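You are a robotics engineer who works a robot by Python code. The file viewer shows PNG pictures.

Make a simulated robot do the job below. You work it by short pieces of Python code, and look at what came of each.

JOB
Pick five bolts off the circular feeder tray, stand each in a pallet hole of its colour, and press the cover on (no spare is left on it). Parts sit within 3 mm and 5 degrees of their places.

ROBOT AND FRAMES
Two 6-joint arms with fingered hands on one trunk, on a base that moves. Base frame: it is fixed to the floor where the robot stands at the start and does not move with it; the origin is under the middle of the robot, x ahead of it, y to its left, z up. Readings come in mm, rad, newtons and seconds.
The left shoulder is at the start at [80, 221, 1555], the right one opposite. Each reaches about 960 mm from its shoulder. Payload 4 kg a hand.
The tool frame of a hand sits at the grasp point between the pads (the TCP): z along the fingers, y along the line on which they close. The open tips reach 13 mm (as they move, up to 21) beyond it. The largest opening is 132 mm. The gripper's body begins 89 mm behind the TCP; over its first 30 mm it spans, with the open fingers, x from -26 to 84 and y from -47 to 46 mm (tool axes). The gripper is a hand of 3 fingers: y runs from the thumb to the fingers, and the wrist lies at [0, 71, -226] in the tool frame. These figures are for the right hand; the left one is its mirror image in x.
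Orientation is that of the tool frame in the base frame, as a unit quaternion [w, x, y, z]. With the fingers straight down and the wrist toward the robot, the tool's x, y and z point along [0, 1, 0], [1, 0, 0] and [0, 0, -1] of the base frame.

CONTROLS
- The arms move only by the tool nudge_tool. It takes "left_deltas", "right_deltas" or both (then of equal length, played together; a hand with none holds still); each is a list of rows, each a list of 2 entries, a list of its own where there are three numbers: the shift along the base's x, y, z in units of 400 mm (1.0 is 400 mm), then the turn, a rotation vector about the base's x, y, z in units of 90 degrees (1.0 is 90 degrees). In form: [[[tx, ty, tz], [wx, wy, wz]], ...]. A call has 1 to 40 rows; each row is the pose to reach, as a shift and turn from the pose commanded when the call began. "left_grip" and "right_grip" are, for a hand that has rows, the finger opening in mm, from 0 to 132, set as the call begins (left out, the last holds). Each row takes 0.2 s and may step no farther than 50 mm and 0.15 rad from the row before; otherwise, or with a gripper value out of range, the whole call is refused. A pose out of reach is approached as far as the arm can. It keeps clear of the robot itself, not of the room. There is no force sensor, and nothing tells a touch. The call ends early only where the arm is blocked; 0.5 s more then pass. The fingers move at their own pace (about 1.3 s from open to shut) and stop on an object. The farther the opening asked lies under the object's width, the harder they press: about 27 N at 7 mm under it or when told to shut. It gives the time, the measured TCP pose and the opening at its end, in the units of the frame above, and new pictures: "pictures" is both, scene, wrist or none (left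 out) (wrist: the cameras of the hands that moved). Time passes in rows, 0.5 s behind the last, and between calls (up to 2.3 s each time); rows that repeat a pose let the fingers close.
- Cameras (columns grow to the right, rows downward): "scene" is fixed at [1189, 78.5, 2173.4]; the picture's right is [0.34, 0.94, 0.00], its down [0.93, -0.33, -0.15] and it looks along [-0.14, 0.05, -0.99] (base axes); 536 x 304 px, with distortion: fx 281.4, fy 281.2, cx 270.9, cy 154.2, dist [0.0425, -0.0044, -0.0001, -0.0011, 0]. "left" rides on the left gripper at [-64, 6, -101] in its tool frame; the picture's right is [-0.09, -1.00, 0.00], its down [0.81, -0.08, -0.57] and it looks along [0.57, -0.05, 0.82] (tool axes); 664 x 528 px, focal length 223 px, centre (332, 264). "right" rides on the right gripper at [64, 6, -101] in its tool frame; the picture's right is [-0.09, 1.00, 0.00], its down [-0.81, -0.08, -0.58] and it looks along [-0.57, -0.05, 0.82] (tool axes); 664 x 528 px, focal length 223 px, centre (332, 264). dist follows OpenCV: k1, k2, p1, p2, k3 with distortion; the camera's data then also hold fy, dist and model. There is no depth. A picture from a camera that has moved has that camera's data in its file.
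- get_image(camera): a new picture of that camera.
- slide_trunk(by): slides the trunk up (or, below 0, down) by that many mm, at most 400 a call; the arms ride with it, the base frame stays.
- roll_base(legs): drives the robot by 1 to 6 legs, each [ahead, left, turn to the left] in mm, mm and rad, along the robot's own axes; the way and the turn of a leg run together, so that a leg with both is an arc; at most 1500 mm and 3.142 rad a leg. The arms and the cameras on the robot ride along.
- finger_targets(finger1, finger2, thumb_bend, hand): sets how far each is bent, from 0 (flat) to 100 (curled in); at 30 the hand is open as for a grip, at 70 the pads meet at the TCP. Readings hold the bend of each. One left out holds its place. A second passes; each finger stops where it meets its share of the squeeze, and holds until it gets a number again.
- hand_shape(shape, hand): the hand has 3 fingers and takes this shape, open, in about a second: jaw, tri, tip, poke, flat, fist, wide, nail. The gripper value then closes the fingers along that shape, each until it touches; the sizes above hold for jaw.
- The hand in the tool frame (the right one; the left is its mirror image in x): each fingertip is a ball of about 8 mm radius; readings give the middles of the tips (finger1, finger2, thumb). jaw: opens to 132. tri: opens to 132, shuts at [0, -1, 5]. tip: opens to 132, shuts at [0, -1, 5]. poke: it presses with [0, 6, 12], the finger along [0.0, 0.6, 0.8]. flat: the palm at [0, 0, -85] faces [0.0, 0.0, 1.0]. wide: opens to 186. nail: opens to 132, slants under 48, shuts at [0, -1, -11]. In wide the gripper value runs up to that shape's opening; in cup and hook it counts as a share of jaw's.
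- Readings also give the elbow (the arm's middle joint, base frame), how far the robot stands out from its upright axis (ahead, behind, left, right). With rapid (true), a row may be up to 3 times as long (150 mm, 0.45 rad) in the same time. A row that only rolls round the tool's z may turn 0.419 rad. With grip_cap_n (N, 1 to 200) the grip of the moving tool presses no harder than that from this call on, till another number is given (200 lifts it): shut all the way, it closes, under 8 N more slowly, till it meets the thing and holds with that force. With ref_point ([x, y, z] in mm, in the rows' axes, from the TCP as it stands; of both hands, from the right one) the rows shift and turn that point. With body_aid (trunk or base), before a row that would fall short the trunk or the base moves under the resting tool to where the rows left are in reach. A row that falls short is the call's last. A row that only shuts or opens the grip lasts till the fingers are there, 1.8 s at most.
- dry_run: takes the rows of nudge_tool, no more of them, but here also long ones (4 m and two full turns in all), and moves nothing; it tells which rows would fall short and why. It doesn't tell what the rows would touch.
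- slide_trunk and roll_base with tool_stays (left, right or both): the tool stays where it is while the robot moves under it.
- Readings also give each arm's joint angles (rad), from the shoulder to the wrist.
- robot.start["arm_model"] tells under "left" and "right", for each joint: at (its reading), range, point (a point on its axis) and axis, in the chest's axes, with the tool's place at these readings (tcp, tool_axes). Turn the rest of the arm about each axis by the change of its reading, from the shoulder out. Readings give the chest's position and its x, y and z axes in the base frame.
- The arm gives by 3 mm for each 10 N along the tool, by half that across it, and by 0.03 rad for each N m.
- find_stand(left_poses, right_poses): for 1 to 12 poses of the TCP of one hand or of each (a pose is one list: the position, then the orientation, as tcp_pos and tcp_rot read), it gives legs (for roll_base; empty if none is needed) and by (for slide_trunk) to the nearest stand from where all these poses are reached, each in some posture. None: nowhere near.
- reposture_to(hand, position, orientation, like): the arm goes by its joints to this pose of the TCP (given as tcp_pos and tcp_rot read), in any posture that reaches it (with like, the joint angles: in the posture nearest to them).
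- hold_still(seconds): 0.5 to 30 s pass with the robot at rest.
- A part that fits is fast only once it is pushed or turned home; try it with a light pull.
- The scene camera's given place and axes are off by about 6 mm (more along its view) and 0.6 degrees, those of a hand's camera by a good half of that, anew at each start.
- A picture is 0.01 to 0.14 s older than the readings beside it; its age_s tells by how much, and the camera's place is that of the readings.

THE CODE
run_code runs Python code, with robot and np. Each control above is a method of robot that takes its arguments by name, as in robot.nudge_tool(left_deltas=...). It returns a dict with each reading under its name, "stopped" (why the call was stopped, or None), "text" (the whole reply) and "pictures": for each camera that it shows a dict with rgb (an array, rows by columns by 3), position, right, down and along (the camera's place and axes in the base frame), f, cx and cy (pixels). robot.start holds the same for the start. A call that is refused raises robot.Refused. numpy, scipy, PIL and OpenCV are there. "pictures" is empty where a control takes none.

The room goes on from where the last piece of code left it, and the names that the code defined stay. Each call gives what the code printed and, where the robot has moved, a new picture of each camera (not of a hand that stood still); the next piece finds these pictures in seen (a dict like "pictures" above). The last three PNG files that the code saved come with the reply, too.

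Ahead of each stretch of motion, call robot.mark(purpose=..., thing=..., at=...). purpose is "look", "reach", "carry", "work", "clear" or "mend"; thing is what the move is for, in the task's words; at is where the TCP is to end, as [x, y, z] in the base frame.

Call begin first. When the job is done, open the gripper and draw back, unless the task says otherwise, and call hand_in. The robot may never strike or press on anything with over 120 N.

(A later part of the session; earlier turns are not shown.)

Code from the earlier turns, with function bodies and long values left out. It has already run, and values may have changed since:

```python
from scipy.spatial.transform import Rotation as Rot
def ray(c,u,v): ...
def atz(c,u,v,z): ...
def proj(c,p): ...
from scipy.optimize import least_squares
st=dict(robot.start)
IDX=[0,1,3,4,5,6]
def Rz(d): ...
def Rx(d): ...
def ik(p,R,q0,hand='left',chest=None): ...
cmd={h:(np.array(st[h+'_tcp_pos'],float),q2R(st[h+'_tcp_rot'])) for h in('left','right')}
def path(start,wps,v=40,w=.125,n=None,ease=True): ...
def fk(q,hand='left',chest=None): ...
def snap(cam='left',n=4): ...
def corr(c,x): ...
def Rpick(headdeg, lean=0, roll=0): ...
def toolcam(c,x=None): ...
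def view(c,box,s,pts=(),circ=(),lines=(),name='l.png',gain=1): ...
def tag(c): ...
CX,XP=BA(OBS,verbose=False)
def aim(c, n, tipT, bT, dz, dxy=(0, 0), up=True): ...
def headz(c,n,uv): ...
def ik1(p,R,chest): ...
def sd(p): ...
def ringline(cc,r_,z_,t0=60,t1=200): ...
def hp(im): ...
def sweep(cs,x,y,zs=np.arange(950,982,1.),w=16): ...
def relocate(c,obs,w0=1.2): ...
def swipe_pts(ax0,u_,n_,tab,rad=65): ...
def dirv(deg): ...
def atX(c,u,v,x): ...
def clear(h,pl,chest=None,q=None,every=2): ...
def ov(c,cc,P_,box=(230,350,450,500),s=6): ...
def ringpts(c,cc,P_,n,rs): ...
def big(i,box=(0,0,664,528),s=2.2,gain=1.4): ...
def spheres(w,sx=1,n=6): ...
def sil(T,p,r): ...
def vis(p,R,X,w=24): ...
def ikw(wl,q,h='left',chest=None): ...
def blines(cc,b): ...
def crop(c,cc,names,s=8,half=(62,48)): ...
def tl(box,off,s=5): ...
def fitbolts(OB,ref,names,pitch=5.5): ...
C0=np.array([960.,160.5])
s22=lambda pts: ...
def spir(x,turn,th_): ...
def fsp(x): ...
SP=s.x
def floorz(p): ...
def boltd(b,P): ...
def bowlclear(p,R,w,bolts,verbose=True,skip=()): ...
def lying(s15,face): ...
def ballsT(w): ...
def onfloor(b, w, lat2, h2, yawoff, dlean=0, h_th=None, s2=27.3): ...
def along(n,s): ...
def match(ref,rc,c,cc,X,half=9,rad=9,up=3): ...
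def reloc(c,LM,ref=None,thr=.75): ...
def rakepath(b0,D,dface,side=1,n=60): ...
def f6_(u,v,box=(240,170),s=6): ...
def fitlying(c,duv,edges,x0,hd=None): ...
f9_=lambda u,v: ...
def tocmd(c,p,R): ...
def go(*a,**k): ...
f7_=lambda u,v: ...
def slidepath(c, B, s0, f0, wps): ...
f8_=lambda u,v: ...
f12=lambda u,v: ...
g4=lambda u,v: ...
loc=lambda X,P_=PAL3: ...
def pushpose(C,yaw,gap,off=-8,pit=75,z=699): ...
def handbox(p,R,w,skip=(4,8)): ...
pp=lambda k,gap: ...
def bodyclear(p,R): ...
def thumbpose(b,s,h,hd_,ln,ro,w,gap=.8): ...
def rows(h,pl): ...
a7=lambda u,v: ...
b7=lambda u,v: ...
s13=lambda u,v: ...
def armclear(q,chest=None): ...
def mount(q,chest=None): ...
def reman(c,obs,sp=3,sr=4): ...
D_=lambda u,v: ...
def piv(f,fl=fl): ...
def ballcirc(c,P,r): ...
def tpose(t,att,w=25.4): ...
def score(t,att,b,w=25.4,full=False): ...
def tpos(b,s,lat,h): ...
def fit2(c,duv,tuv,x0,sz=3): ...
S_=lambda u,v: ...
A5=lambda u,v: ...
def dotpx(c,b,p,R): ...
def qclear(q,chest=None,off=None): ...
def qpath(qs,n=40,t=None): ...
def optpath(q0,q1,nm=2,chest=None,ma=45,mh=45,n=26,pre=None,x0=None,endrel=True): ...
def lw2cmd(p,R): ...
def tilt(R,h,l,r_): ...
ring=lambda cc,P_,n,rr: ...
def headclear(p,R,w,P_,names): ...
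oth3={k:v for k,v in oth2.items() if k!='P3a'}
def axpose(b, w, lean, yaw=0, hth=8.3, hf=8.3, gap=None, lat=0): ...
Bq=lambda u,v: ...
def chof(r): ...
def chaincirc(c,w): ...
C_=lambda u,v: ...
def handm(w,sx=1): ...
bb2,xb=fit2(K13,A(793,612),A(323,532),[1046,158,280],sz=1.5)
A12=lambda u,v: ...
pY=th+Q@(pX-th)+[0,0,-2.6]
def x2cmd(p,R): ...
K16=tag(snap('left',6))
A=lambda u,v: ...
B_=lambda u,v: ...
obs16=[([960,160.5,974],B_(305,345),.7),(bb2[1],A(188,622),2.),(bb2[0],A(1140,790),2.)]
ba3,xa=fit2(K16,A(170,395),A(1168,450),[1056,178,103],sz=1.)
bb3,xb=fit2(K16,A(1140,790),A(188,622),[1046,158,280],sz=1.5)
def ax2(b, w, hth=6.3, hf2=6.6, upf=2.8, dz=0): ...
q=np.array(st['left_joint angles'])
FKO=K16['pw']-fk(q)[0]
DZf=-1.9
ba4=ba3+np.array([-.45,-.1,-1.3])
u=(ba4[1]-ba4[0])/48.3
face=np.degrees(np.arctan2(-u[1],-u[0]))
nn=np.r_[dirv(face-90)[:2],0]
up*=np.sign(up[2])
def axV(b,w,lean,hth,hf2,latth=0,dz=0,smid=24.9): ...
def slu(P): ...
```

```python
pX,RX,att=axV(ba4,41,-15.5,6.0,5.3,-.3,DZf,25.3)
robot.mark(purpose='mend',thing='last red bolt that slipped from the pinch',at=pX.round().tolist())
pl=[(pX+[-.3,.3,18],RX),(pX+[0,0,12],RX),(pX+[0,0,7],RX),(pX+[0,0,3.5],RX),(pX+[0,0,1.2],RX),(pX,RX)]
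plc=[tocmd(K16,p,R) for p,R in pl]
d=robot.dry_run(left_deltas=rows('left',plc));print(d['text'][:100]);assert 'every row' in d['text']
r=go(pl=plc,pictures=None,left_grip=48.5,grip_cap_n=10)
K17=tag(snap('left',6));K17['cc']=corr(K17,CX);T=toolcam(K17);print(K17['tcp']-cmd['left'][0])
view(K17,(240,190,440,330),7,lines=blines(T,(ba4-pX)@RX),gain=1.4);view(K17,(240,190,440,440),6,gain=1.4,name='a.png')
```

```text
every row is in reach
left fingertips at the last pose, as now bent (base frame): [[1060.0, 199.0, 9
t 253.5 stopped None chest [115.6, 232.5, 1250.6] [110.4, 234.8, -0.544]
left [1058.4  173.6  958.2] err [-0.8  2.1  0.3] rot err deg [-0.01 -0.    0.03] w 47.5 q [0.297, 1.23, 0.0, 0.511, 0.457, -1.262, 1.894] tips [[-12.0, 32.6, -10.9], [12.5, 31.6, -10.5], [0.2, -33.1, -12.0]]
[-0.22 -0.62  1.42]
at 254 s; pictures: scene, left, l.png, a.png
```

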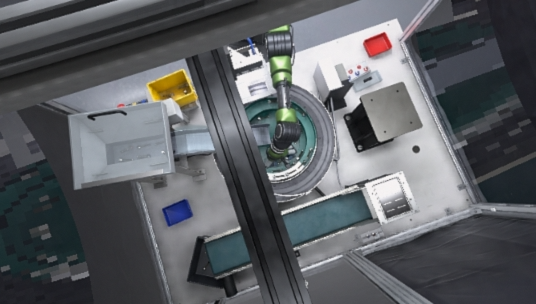

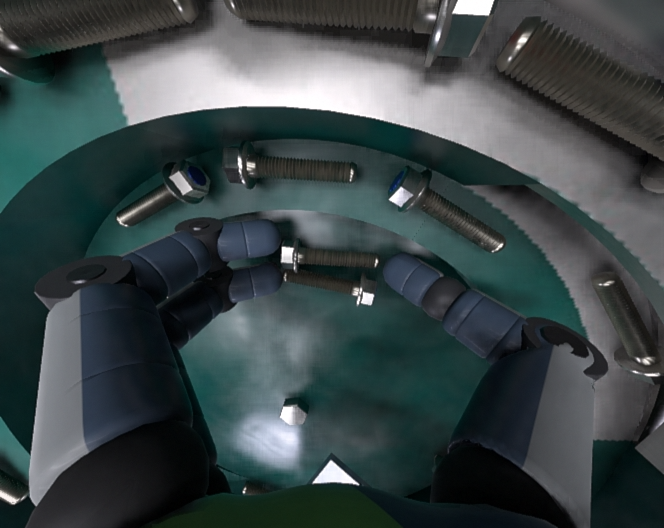

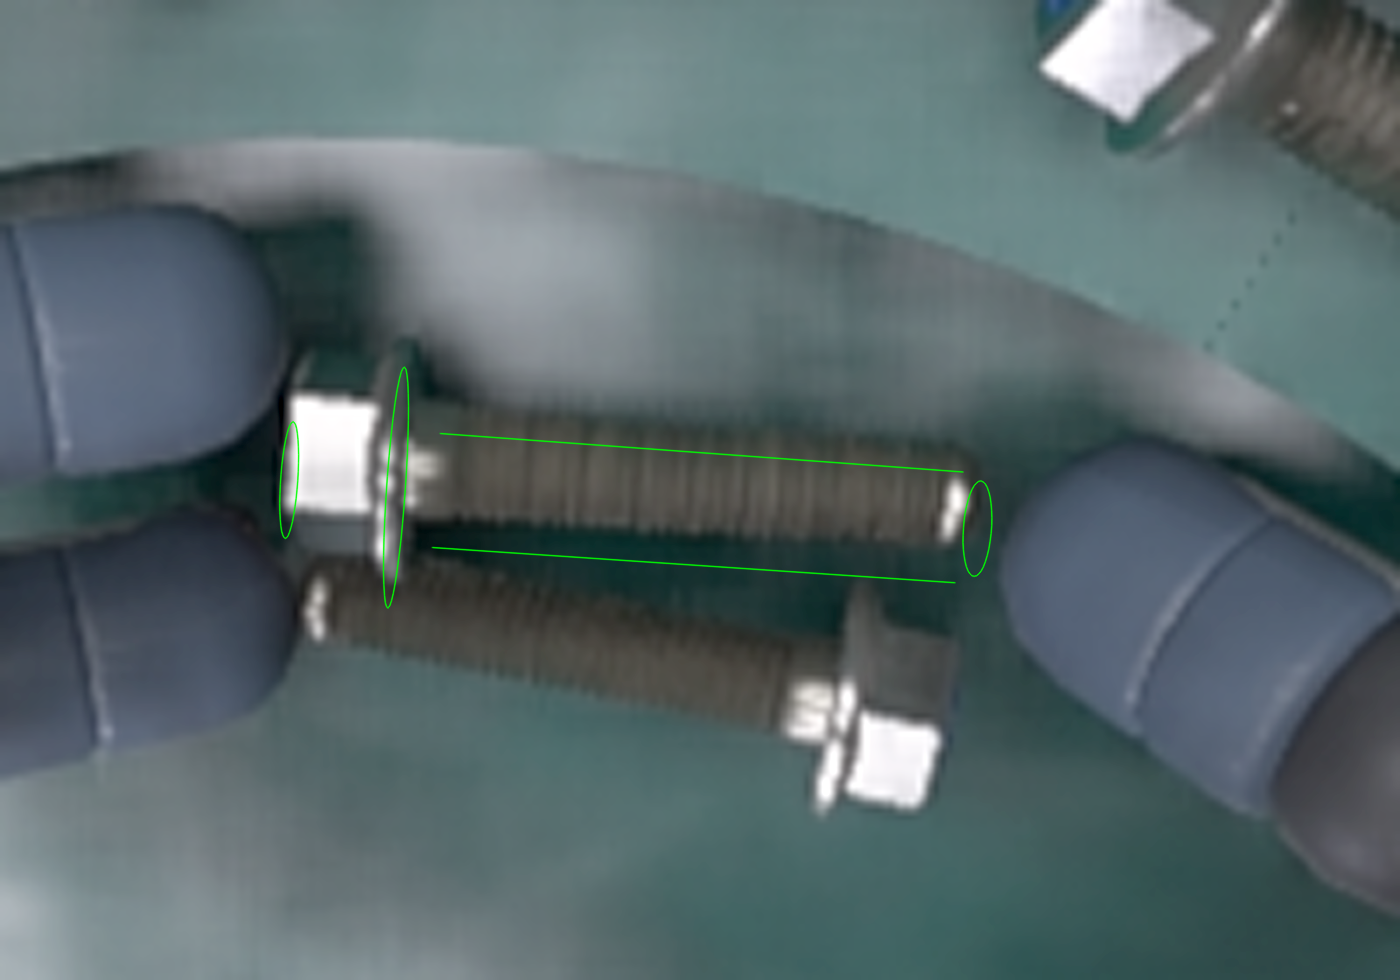

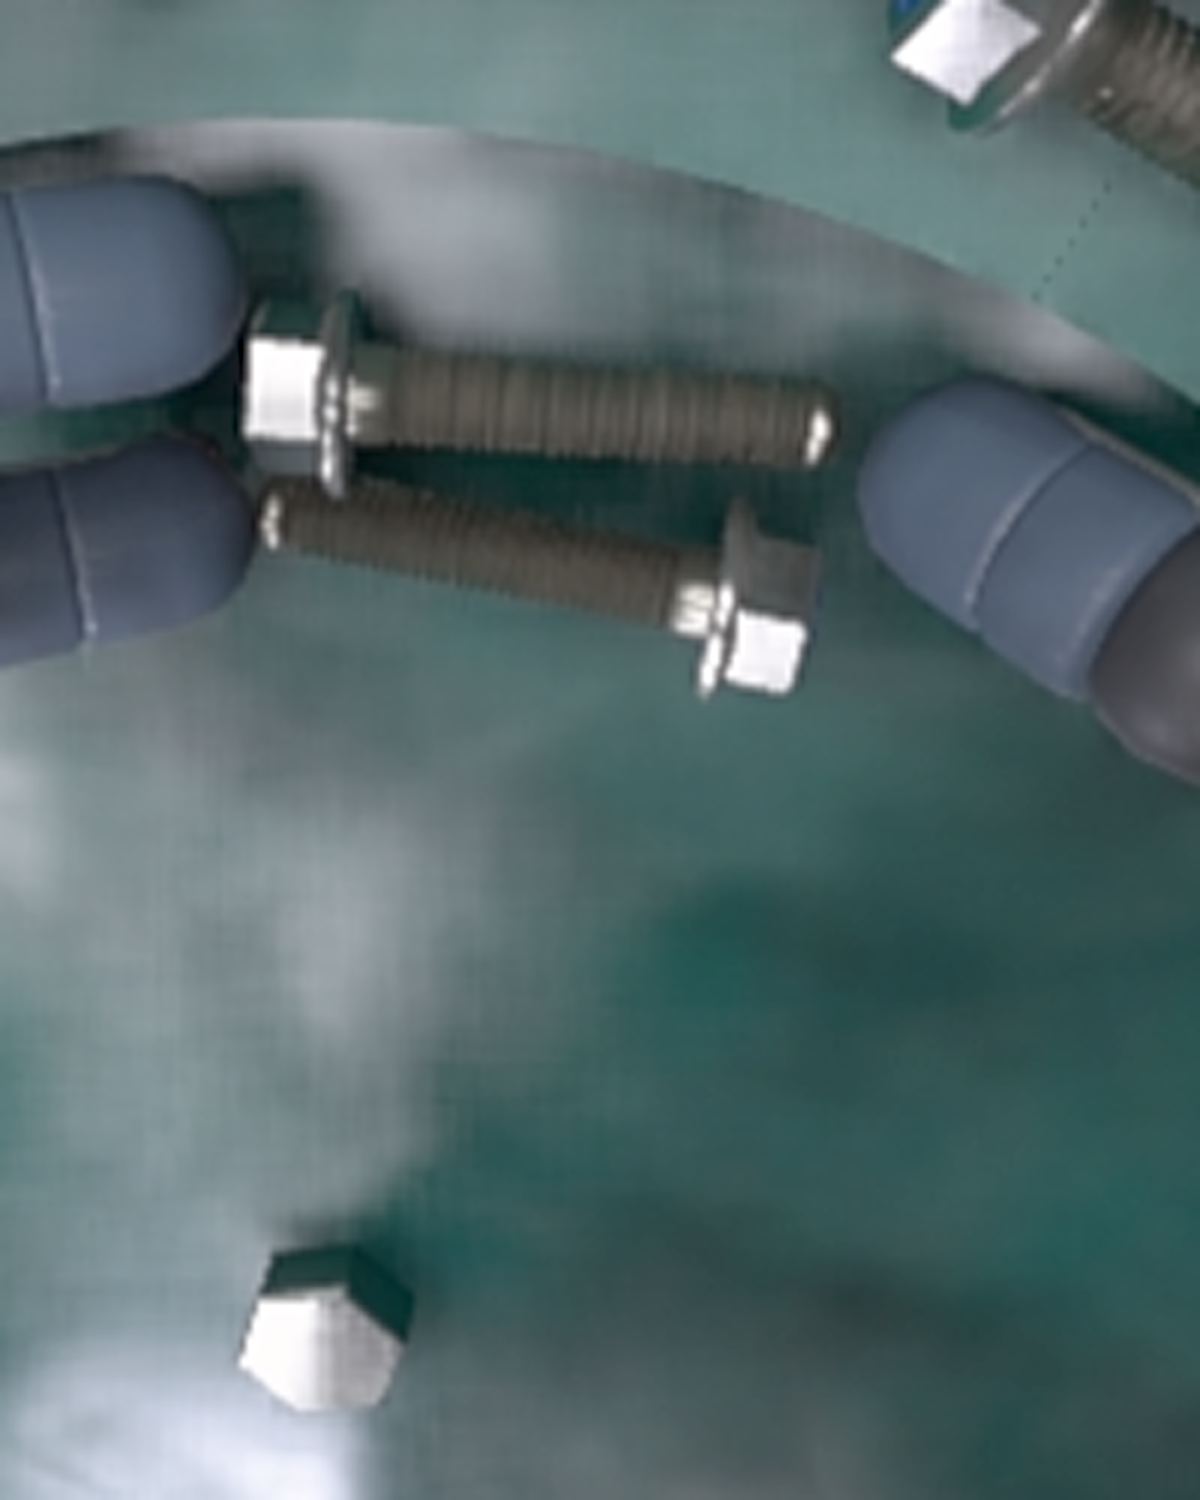

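```python
pC,RC=cmd['left']
pY=pX+1.55*nn+0.3*u;RY=Rz(0.45)@RX
pl=[(pX+0.6*nn+[0,0,2.4],RY),(pY+[0,0,2.2],RY),(pY+[0,0,.3],RY)]
r=go(pl=[x2cmd(*x) for x in pl],pictures=None)
K18=tag(snap('left',6));K18['cc']=corr(K18,CX);T=toolcam(K18);print(K18['tcp']-cmd['left'][0])
view(K18,(240,190,440,330),7,lines=blines(T,(ba4-pX-[0,0,1.8])@RX),gain=1.4)
```

```text
t 254.4 stopped None chest [115.6, 232.6, 1250.5] [110.4, 234.8, -0.544]
left [1059.1  172.2  958.6] err [-1.7  0.6  0.4] rot err deg [-0.19 -0.04  0.02] w 48.0 q [0.297, 1.239, 0.0, 0.494, 0.456, -1.251, 1.897] tips [[-12.0, 32.6, -10.9], [12.5, 31.6, -10.5], [-0.2, -33.6, -10.7]]
[-2.48  0.79 -0.04]
at 254 s; pictures: scene, l.png
```

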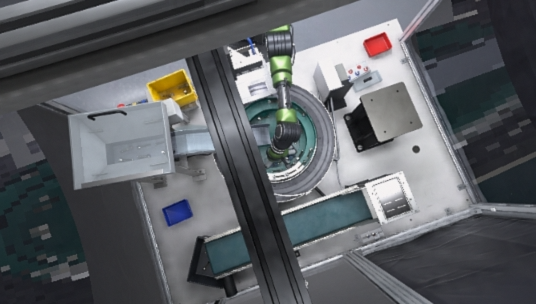

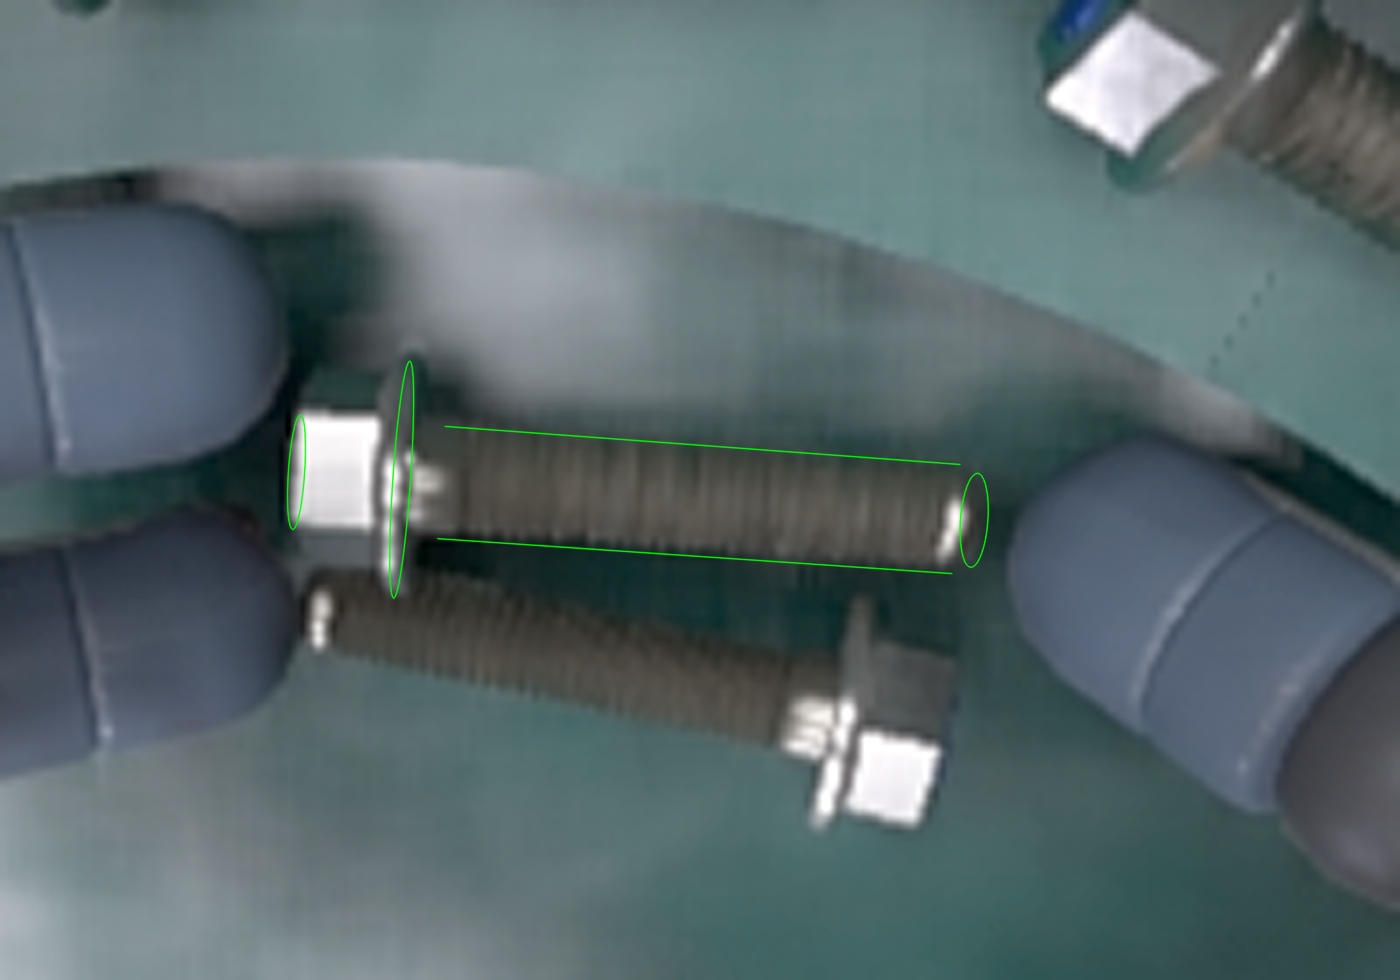

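```python
fm=pY+RY@((ballsT(41)[0]+ballsT(41)[1])/2);RZ_=RY@Rx(-1.0);pZ=fm+RZ_@RY.T@(pY-fm)+0.3*nn
print((pZ+RZ_@ballsT(41)[2])-(pY+RY@ballsT(41)[2]))
pl=[(pZ+[0,0,.3-.03*i],RZ_) for i in range(9)]
r=go(pl=[x2cmd(*x) for x in pl],pictures=None,left_grip=32,grip_cap_n=6)
K19=tag(snap('left',6));K19['cc']=corr(K19,CX);T=toolcam(K19);print(K19['tcp']-cmd['left'][0])
view(K19,(240,190,440,330),7,lines=blines(T,(ba4-pX-[0,0,1.8])@RX),gain=1.4);view(K19,(240,190,440,330),7,gain=1.6,name='a.png')
```

```text
[ 0.54  0.21 -0.99]
t 256.8 stopped None chest [115.8, 233.5, 1251.4] [110.4, 234.8, -0.544]
left [1059.1  174.   959.9] err [-2.   2.1  2.4] rot err deg [ 0.02 -0.24 -0.1 ] w 32.9 q [0.293, 1.264, 0.0, 0.445, 0.438, -1.234, 1.89] tips [[-12.2, 24.0, -10.6], [12.0, 25.1, -10.5], [-0.1, -23.9, -12.9]]
[-1.36  0.41  1.22]
at 257 s; pictures: scene, left, l.png, a.png
```

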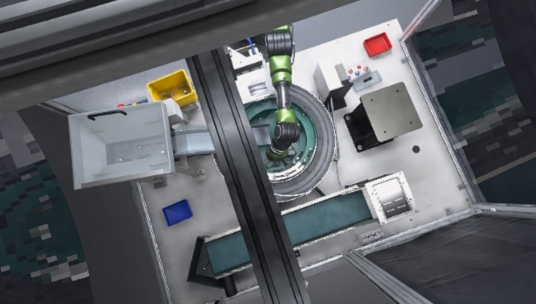

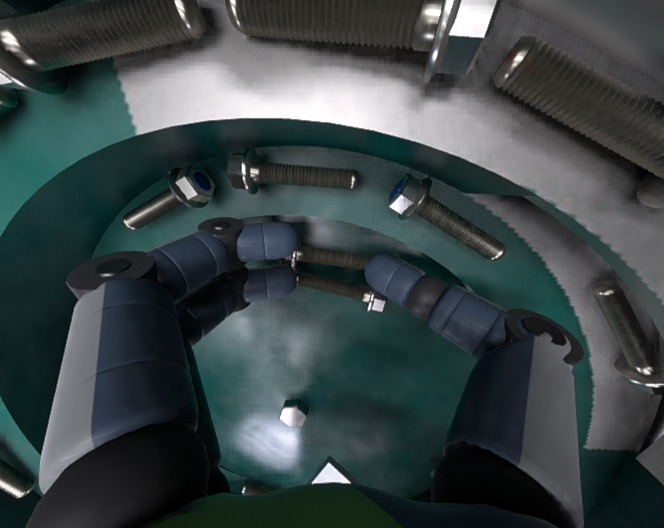

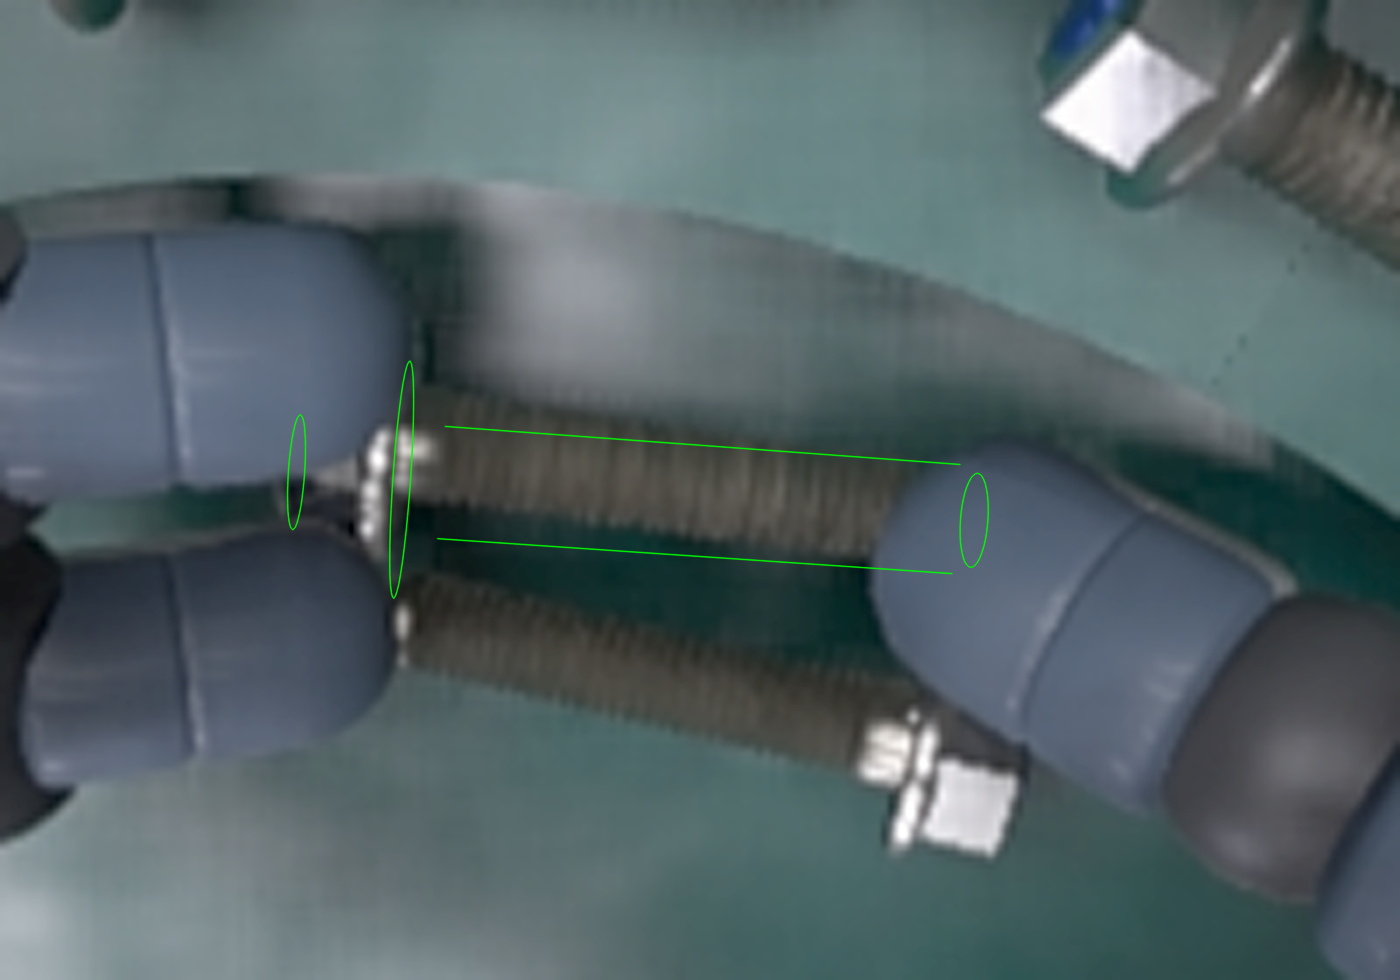

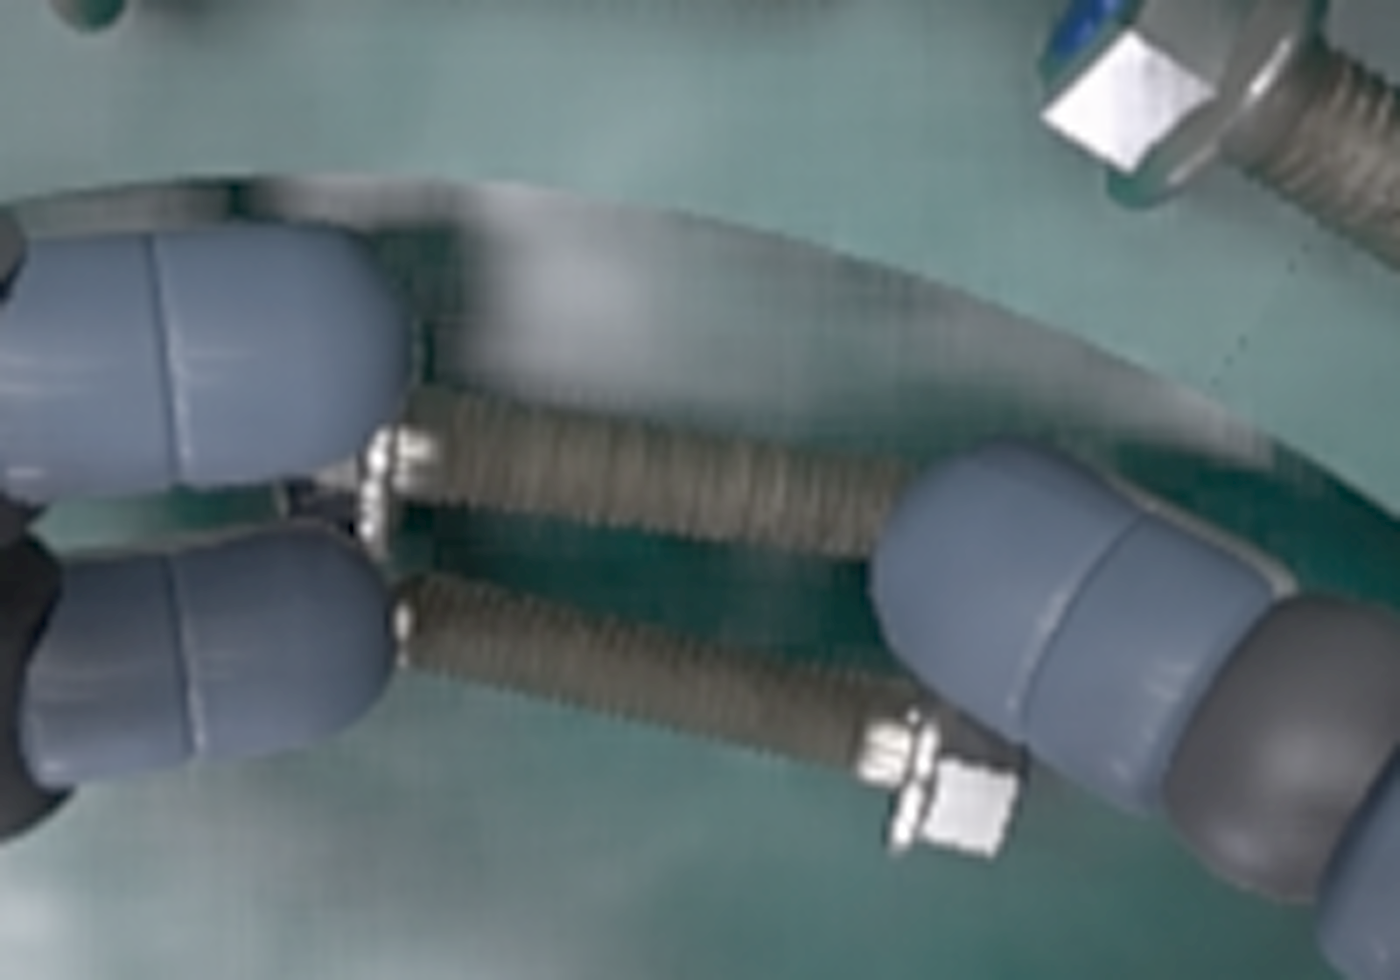

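```python
A=lambda u,v:np.array(f6_(u,v,(240,190),7))
view(K19,(270,385,320,440),12,name='b.png')
A17=lambda u,v:np.array(f6_(u,v,(240,190),6))
# pose of K17 from the bolts as they lay, then K19 from the nut and fixed track bolts
obs17=[([960,160.5,974],A17(325,1348),.7),(ba4[0],A17(243,388),1.),(ba4[1],A17(826,425),1.)]
print(reman(K17,obs17,sp=2.5,sr=2),pX)
trk={}
for nm_,uv in (('tA',(235,165)),('tB',(350,172)),('tC',(404,192)),('tD',(495,243)),('tE',(190,181)),('tF',(123,219))):
    P=atz(K17['cc'],*uv,981);trk[nm_]=P
trk['nut']=np.array([960,160.5,974.])
print(reloc(K19,trk,ref=K17,thr=.7),pZ)
cc=K19['cc']
def f(x):
    b=lying(x[:2],x[2])+[0,0,DZf];uu=(b[1]-b[0])/48.3;o,d=ray(cc,*A(880,503));n_=np.cross(d,uu);n_/=np.linalg.norm(n_)
    return np.r_[proj(cc,b[0]+7.4*uu)[0]-A(388,440),2*(b[0]-o)@n_]
xa=least_squares(f,[1056,178,101]).x;ba5=lying(xa[:2],xa[2])+[0,0,DZf];print(xa,ba5)
bb5,xb=fit2(K19,A(1018,803),A(388,620),[1046,152,280],sz=1.5);print(bb5)
view(K19,(240,190,440,330),7,lines=blines(cc,ba5)+blines(cc,bb5),gain=1.4)
Bt=np.array([[-12,24.4,-10.6],[12,24.8,-10.6],[0,-24.6,-12.3]]);Pw=Bt@K19['Rw'].T+K19['pw'];ba4=ba5;u=(ba5[1]-ba5[0])/48.3;nn=np.r_[dirv(xa[2]-90)[:2],0];up=np.cross(nn,-u);up*=np.sign(up[2])
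print(slu(Pw),Pw[:,2]-floorz(Pw)-DZf)
```

```text
shift [ 0.6 -1.5 -2.6 -0.2 -0.1 -0.4]
[[-0.2, -0.1], [0.6, -0.1], [-0.0, 0.2]]
[1059.57  169.38  956.71] [1060.63  170.48  954.24]
shift [ 2.1 -1.5 -1.4 -0.7  0.9 -0.9] [('tA', 0.97, 0.2), ('tB', 0.97, 0.3), ('tC', 0.99, 0.5), ('tD', 0.98, 0.1), ('tE', 0.99, 0.2), ('tF', 0.99, 0.5), ('nut', 0.98, 0.3)]
[1061.76  170.72  957.34] [1062.58  170.85  953.73]
[1058.41  180.44  100.14] [[1055.78  195.15  966.29]
 [1064.23  147.93  960.65]]
bolt [1046.   151.7  275.6   -1. ] [ 0.2  0.1 -0.3 -0.1 -0.7]
[[1047.5   136.78  968.33]
 [1042.8   184.6   963.47]]
[(1.0, 9.1, 7.2), (1.9, -14.0, 0.8), (50.6, -0.5, 6.1)] [17.28  8.46  9.85]
at 257 s; pictures: b.png, l.png
```

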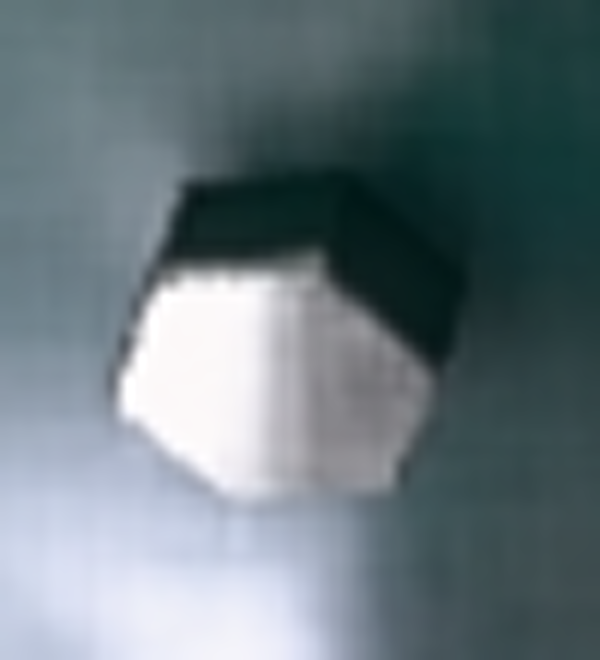

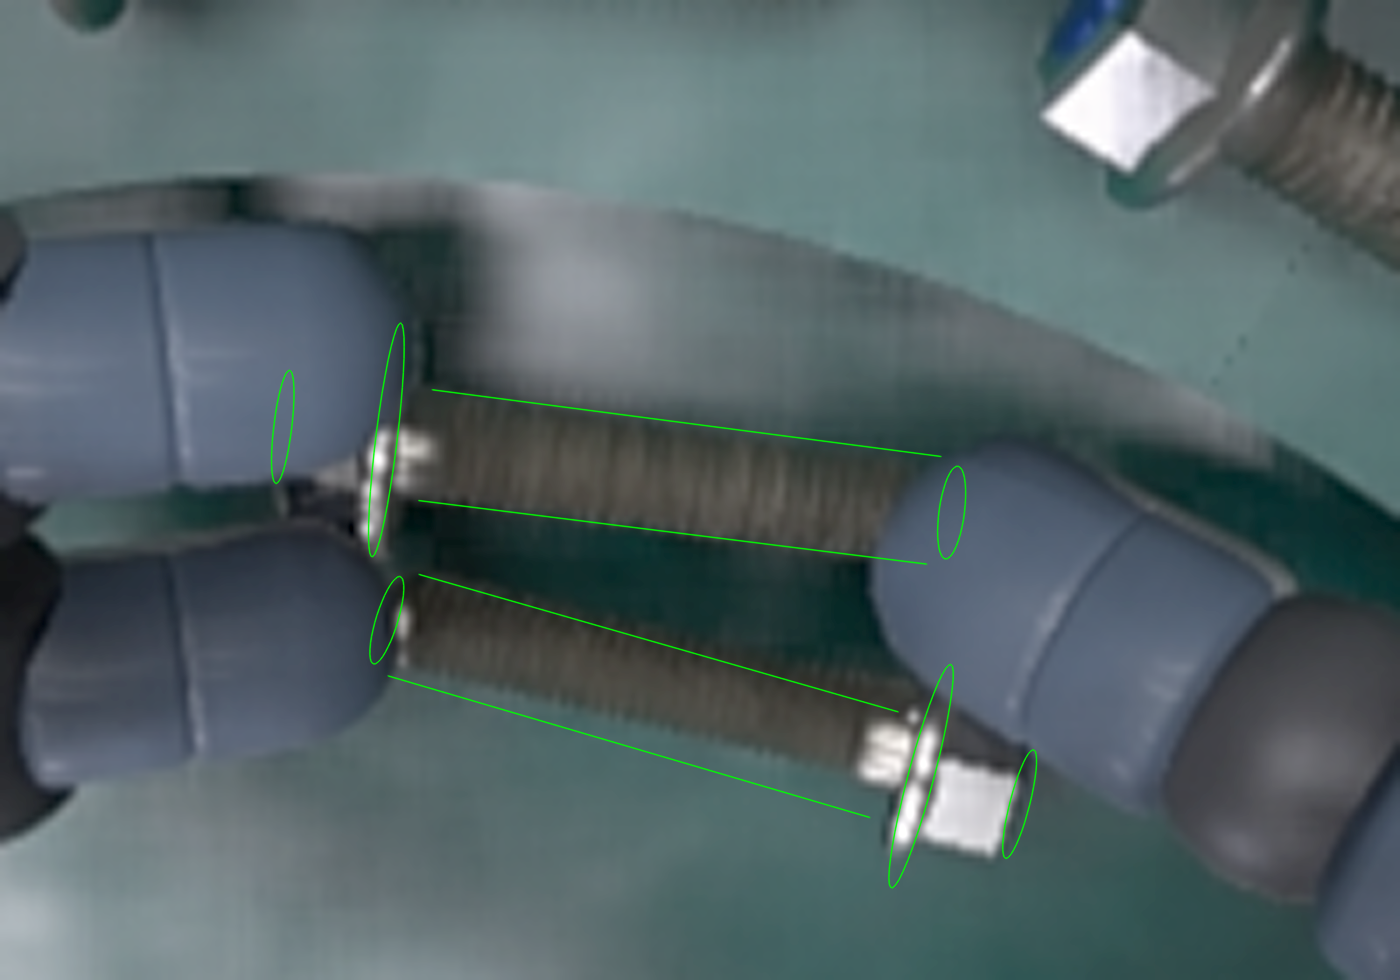

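```python
oth3['P3b']=bb5;tip0=ba5[1][:2];f0=xa[2]
def bmove(xy,f):
    Rr_=Rz(f-f0);b=(ba5-np.r_[tip0,0])@Rr_.T+np.r_[xy,0];return lying((b[0]+15/48.3*(b[1]-b[0]))[:2],f)+[0,0,DZf]
def bdist(b,o):
    s=np.linspace(0,1,25)[:,None];P=b[0]*(1-s)+b[1]*s;rr=np.where(s[:,0]*48.3<8.5,8.35,4);return (boltd(o,P)-rr).min()
q=np.array(st['left_joint angles']);FKO=K19['pw']-fk(q)[0];print(FKO)
WP=[((1063.3,153),102,.3),((1062,162),109,.5),((1060.3,171),118,.6),((1057.5,180),127,.6),((1053,189),134,.6),((1046,194.5),138,.6),((1038,193.5),136,.6),((1031,188),129,.6),((1025,182),120,.6),((1018,178),110,.6),((1010,175),100,.6)]
SP_=slidepath(K19,Bt,tip0,f0,WP)
for (xy,f,_),(p,R) in zip(WP,SP_):
    b=bmove(xy,f);qq,e=ik(p-FKO,R,q);q=qq
    print(f,b[0].round(),'bb',round(bdist(b,bb5),1),qq[IDX].round(2),round(e,1),min(mount(qq)),min(armclear(qq)[1:]),round(bodyclear(p,R)),end='');bowlclear(p,R,33,oth3,skip=('floor',))
```

```text
[ 7.49 -3.34 -5.77]
102 [1053.  200.  966.] bb 2.6 [ 0.3   1.24  0.5   0.42 -1.25  1.93] 0.0 44 57 33   [1060.1  175.7  957.7] trk0 1.5(f10.0) P3b 0.4(th0.2)
109 [1046.  207.  967.] bb 3.0 [ 0.29  1.19  0.6   0.35 -1.26  2.07] 0.0 52 46 34   [1056.   184.2  958.2] trk0 4.1(f10.0) P3b 1.9(th0.5)
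118 [1038.  213.  967.] bb 1.4 [ 0.28  1.16  0.66  0.26 -1.25  2.25] 0.0 55 39 35   [1050.8  192.   958.6] trk0 5.5(th1.2) P3b 5.1(th0.0)
127 [1029.  218.  968.] bb 1.6 [ 0.28  1.15  0.7   0.16 -1.24  2.42] 0.0 54 34 36   [1044.8  199.3  958.9] trk0 5.3(th1.2) P3b 3.9(th0.0)
134 [1020.  224.  968.] bb 3.5 [ 0.27  1.12  0.75  0.08 -1.26  2.55] 0.0 55 28 37   [1038.   206.6  959.1] trk0 6.6(th1.2) P3b 1.1(th0.0)
138 [1010.  227.  968.] bb 5.7 [ 0.27  1.09  0.81  0.04 -1.29  2.62] 0.0 57 21 37   [1029.8  211.   959.6] P3b -1.1(th0.2)
136 [1003.  227.  969.] bb 5.4 [ 0.27  1.05  0.9   0.06 -1.33  2.59] 0.0 60 13 33   [1022.5  210.5  960.2] P2a 8.2(f10.2) P3b -3.9(th0.2)
129 [1001.  225.  969.] bb 4.7 [ 0.28  1.01  0.98  0.14 -1.36  2.48] 0.0 65 6 31   [1017.8  206.6  960.9] P3b -1.1(th0.0)
120 [1001.  224.  969.] bb 10.0 [ 0.29  0.98  1.03  0.25 -1.4   2.33] 0.0 70 4 15   [1015.   202.3  961.4] P3b 5.4(th0.0)
110 [1002.  223.  969.] bb 17.4 [ 0.31  0.96  1.08  0.36 -1.46  2.16] 0.0 77 6 1   [1011.9  199.6  961.9] 
100 [1002.  222.  969.] bb 25.7 [ 0.33  0.94  1.11  0.47 -1.52  2.  ] 0.0 85 11 17   [1008.   197.1  962.5] chute 1.8(th2.7) P2a 8.4(f21.0)
at 257 s; pictures: none, as the robot has not moved
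```

```python
def bframe(b):
    u=(b[1]-b[0])/np.linalg.norm(b[1]-b[0]);face=np.degrees(np.arctan2(-u[1],-u[0]));nn=np.r_[dirv(face-90)[:2],0];up=np.cross(nn,-u);up*=np.sign(up[2]);return np.c_[u,nn,up]
F0=bframe(ba5);print(np.linalg.det(F0))
def handon(b,dl,dz):
    F=bframe(b);Q=F@F0.T;R=Q@K19['Rw'];p=b[0]+Q@(K19['pw']-ba5[0]);Q2=Rot.from_rotvec(-F[:,0]*np.radians(dl)).as_matrix()
    if (Q2@R@[-1,0,0])[2]>(R@[-1,0,0])[2]: Q2=Q2.T
    return b[0]+Q2@(p-b[0])+[0,0,dz],Q2@R
WP=[((1063.3,153),102,0,.3),((1062,162),108,0,.6),((1060.3,171),116,1,.8),((1058,180),124,3,.8),((1054,189.5),131,5,.8),((1046.5,196.5),135,7.5,.8),((1037,196.5),134,10,.8),((1029,189),128,12,.8),((1023,180),119,13,.8),((1018,172),110,13,.8)]
q=np.array(st['left_joint angles']);SP_=[]
for xy,f,dl,dz in WP:
    b=bmove(xy,f);p,R=handon(b,dl,dz);SP_.append((p,R));qq,e=ik(p-FKO,R,q);q=qq;Pw=Bt@R.T+p
    print(f,b[0].round(),'bb',round(bdist(b,bb5),1),qq[IDX].round(2),round(e,1),min(mount(qq)),min(armclear(qq)[1:]),round(bodyclear(p,R)),(Pw[:,2]-floorz(Pw)-DZf).round(1),end='');bowlclear(p,R,33,oth3,skip=('floor',))
```

```text
1.0
102 [1053.  200.  966.] bb 2.6 [ 0.3   1.24  0.5   0.42 -1.25  1.93] 0.0 44 57 33 [17.6  8.8 10.2]   [1060.1  175.7  957.7] trk0 1.5(f10.0) P3b 0.4(th0.2)
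108 [1047.  208.  967.] bb 3.4 [ 0.3   1.19  0.6   0.36 -1.26  2.05] 0.0 53 45 35 [17.9  9.  10.5]   [1056.4  184.3  958.2] trk0 3.3(f10.0) P3b 1.7(th0.5)
116 [1039.  214.  967.] bb 2.0 [ 0.29  1.17  0.64  0.29 -1.25  2.21] 0.0 55 42 35 [17.9  9.4 10.7]   [1051.6  192.3  958.6] trk0 6.1(f10.0) P3b 5.1(th0.0)
124 [1031.  220.  967.] bb 2.6 [ 0.29  1.18  0.63  0.23 -1.25  2.36] 0.0 54 44 32 [17.6  9.8 10.7]   [1046.2  199.8  958.8] trk0 5.4(th1.0) P3b 4.5(th0.0)
131 [1023.  226.  967.] bb 4.6 [ 0.3   1.17  0.66  0.18 -1.26  2.5 ] 0.0 57 44 30 [17.3 10.3 10.7]   [1039.7  207.6  959. ] trk0 5.7(th1.0) P3b 2.4(th0.0)
135 [1013.  230.  968.] bb 7.7 [ 0.31  1.15  0.71  0.17 -1.29  2.58] 0.0 64 41 28 [17.  10.9 10.8]   [1030.8  213.3  959.3] P2a 7.0(f10.5) P3b 1.2(th0.2)
134 [1004.  231.  968.] bb 8.5 [ 0.32  1.12  0.77  0.22 -1.34  2.58] 0.0 70 39 27 [16.6 11.6 10.8]   [1021.4  213.4  960.1] P2a 3.9(f10.2) P3b -0.8(th0.3)
128 [999. 227. 969.] bb 6.9 [ 0.33  1.12  0.78  0.3  -1.39  2.5 ] 0.0 73 40 31 [16.4 12.1 10.8]   [1015.2  207.2  961. ] P2a 6.7(f10.3) P3b 0.2(th0.2)
119 [1000.  222.  970.] bb 12.2 [ 0.33  1.13  0.75  0.4  -1.43  2.35] 0.0 74 44 29 [16.2 12.5 10.8]   [1012.1  200.   961.8] P3b 6.4(th0.2)
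110 [1002.  217.  970.] bb 17.9 [ 0.34  1.15  0.71  0.47 -1.47  2.21] 0.0 72 48 17 [16.1 12.6 10.8]   [1010.4  193.4  962.4]
at 257 s; pictures: none, as the robot has not moved
```

```python
from PIL import Image
Image.fromarray(K19['rgb']).resize((1328,1056),Image.LANCZOS).save('a.png')
s=snap('scene');Image.fromarray(s['rgb']).resize((1608,912),Image.LANCZOS).save('b.png')
```

```text
at 257 s; pictures: a.png, b.png
```

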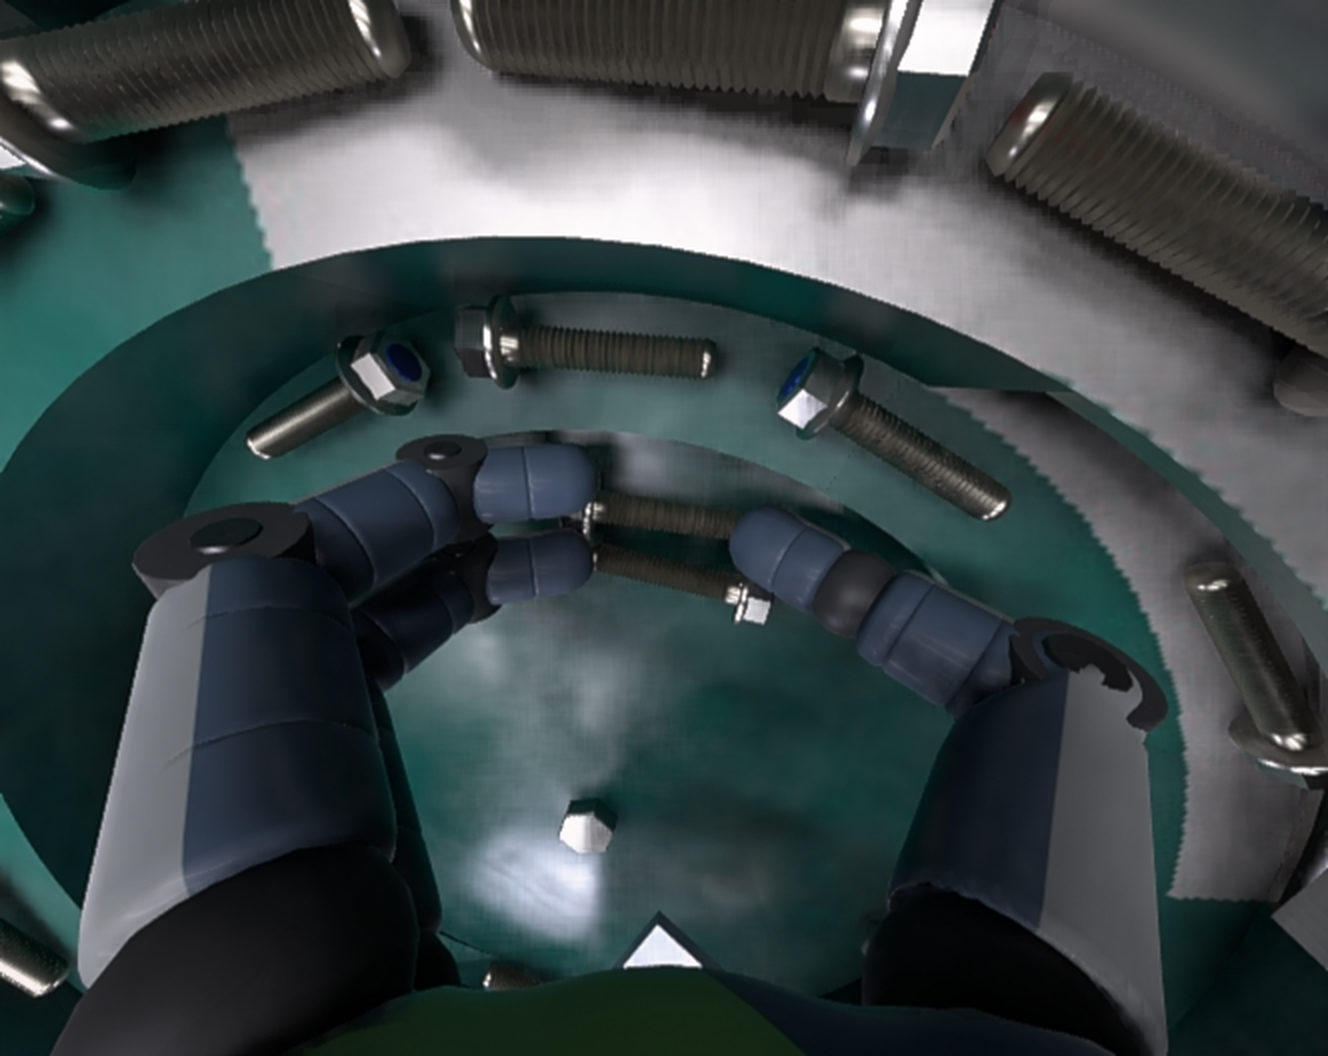

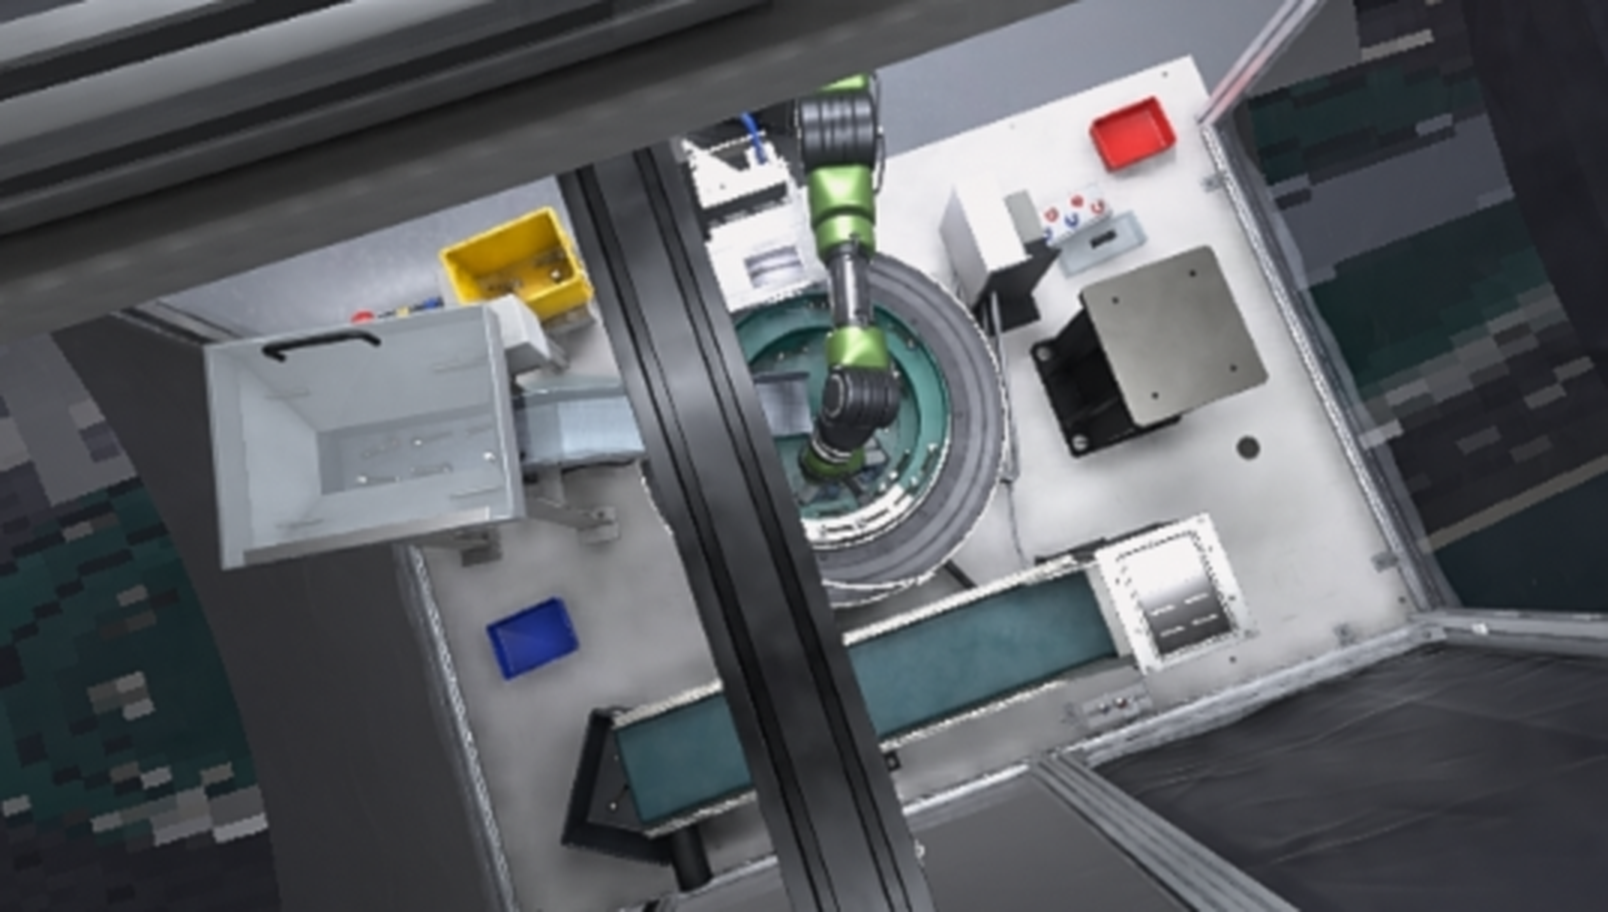

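```python
oth2=oth3
WP2=[((1063.3,153),102,0,.3),((1062,162),108,0,.6),((1060.3,171),116,1,.8),((1058.3,180.5),124,3,.8),((1054.5,191),131,5,.8),((1046.5,198.5),135,7.5,.8),((1036,198.5),134,10,.8),((1027.5,190.5),128,12,.8),((1021.5,181),119,13,.8),((1017,172),110,13,.8)]
SP2=[];qq=np.array(st['left_joint angles']) if len(st['left_joint angles'])==7 else q
print(st['left_joint angles'],q)
qq=q.copy()
for xy,f,dl,dz in WP2:
    b=bmove(np.array(xy),f);p,R=handon(b,dl,dz);SP2.append((p,R))
    d=bowlclear(p,R,32.9,oth3,skip=('floor',))
    qq,e=ik(p-FKO,R,qq)
    print('      floor %.1f'%d['floor'],'bolt-P3b %.1f'%bdist(b,bb5),'bolt-P2a %.1f'%bdist(b,oth3['P2a']),'body %.0f'%bodyclear(p,R),qq.round(2),round(e,1),mount(qq),armclear(qq))
pl=path((K19['pw'],K19['Rw']),SP2,v=5,w=.06)
print(len(pl))
plc=[tocmd(K19,p,R) for p,R in pl]
print(robot.dry_run(left_deltas=rows('left',plc))['text'][:600])
```

```text
[0.293, 1.264, 0.0, 0.445, 0.438, -1.234, 1.89] [ 0.34  1.15  0.    0.71  0.47 -1.47  2.21]
   [1060.1  175.7  957.7] trk0 1.5(f10.0) P3b 0.4(th0.2)
      floor -1.3 bolt-P3b 2.6 bolt-P2a 57.0 body 33 [ 0.3   1.24  0.    0.5   0.42 -1.25  1.93] 0.0 [44, 62, 93, 50] [46, 88, 72, 57]
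   [1056.4  184.3  958.2] trk0 3.3(f10.0) P3b 1.7(th0.5)
      floor -1.1 bolt-P3b 3.4 bolt-P2a 47.2 body 35 [ 0.3   1.19  0.    0.6   0.36 -1.26  2.05] 0.0 [53, 71, 100, 56] [55, 76, 56, 45]
   [1051.6  192.3  958.6] trk0 6.1(f10.0) P3b 5.1(th0.0)
      floor -0.7 bolt-P3b 2.0 bolt-P2a 37.0 body 35 [ 0.29  1.17  0.    0.64  0.29 -1.25  2.21] 0.0 [55, 71, 101, 56] [56, 71, 50, 42]
   [1046.5  200.3  958.8] trk0 5.1(th1.0) P3b 4.8(th0.0)
      floor -0.2 bolt-P3b 3.1 bolt-P2a 27.2 body 32 [ 0.29  1.18  0.    0.63  0.23 -1.24  2.36] 0.0 [54, 70, 99, 55] [55, 73, 53, 44]
   [1040.2  209.1  958.8] trk0 5.1(th1.0) P3b 3.1(th0.0)
      floor -0.1 bolt-P3b 6.0 bolt-P2a 16.3 body 29 [ 0.3   1.17  0.    0.66  0.18 -1.26  2.5 ] 0.0 [58, 73, 102, 59] [58, 72, 51, 44]
   [1030.8  215.3  959.2] P2a 6.3(f10.5) P3b 2.6(th0.2)
      floor -0.1 bolt-P3b 9.7 bolt-P2a 5.9 body 27 [ 0.31  1.14  0.    0.72  0.18 -1.3   2.58] 0.0 [66, 80, 107, 66] [66, 69, 46, 40]
   [1020.5  215.3  960. ] P2a 2.5(f10.2) P3b 0.5(th0.3)
      floor -0.0 bolt-P3b 10.6 bolt-P2a 3.9 body 27 [ 0.32  1.11  0.    0.79  0.22 -1.35  2.58] 0.0 [75, 87, 113, 72] [74, 66, 42, 37]
   [1013.7  208.7  961. ] P2a 5.7(f10.3) P3b 1.4(th0.2)
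      floor -0.0 bolt-P3b 8.9 bolt-P2a 9.2 body 31 [ 0.33  1.11  0.    0.8   0.31 -1.4   2.5 ] 0.0 [78, 89, 115, 75] [77, 67, 42, 38]
   [1010.6  201.   961.8] P3b 7.8(th0.2)
      floor -0.0 bolt-P3b 13.6 bolt-P2a 14.4 body 28 [ 0.34  1.12  0.    0.77  0.4  -1.44  2.36] 0.0 [77, 89, 115, 76] [76, 71, 47, 42]
   [1009.4  193.4  962.5] 
      floor -0.0 bolt-P3b 18.9 bolt-P2a 19.9 body 16 [ 0.34  1.15  0.    0.73  0.47 -1.47  2.21] 0.0 [73, 86, 113, 74] [73, 76, 53, 47]
24
every row is in reach
left fingertips at the last pose, as now bent (base frame): [[1009.0, 221.0, 975.0], [986.0, 213.0, 974.0], [1017.0, 172.0, 972.0]]
at 257 s; pictures: scene
```

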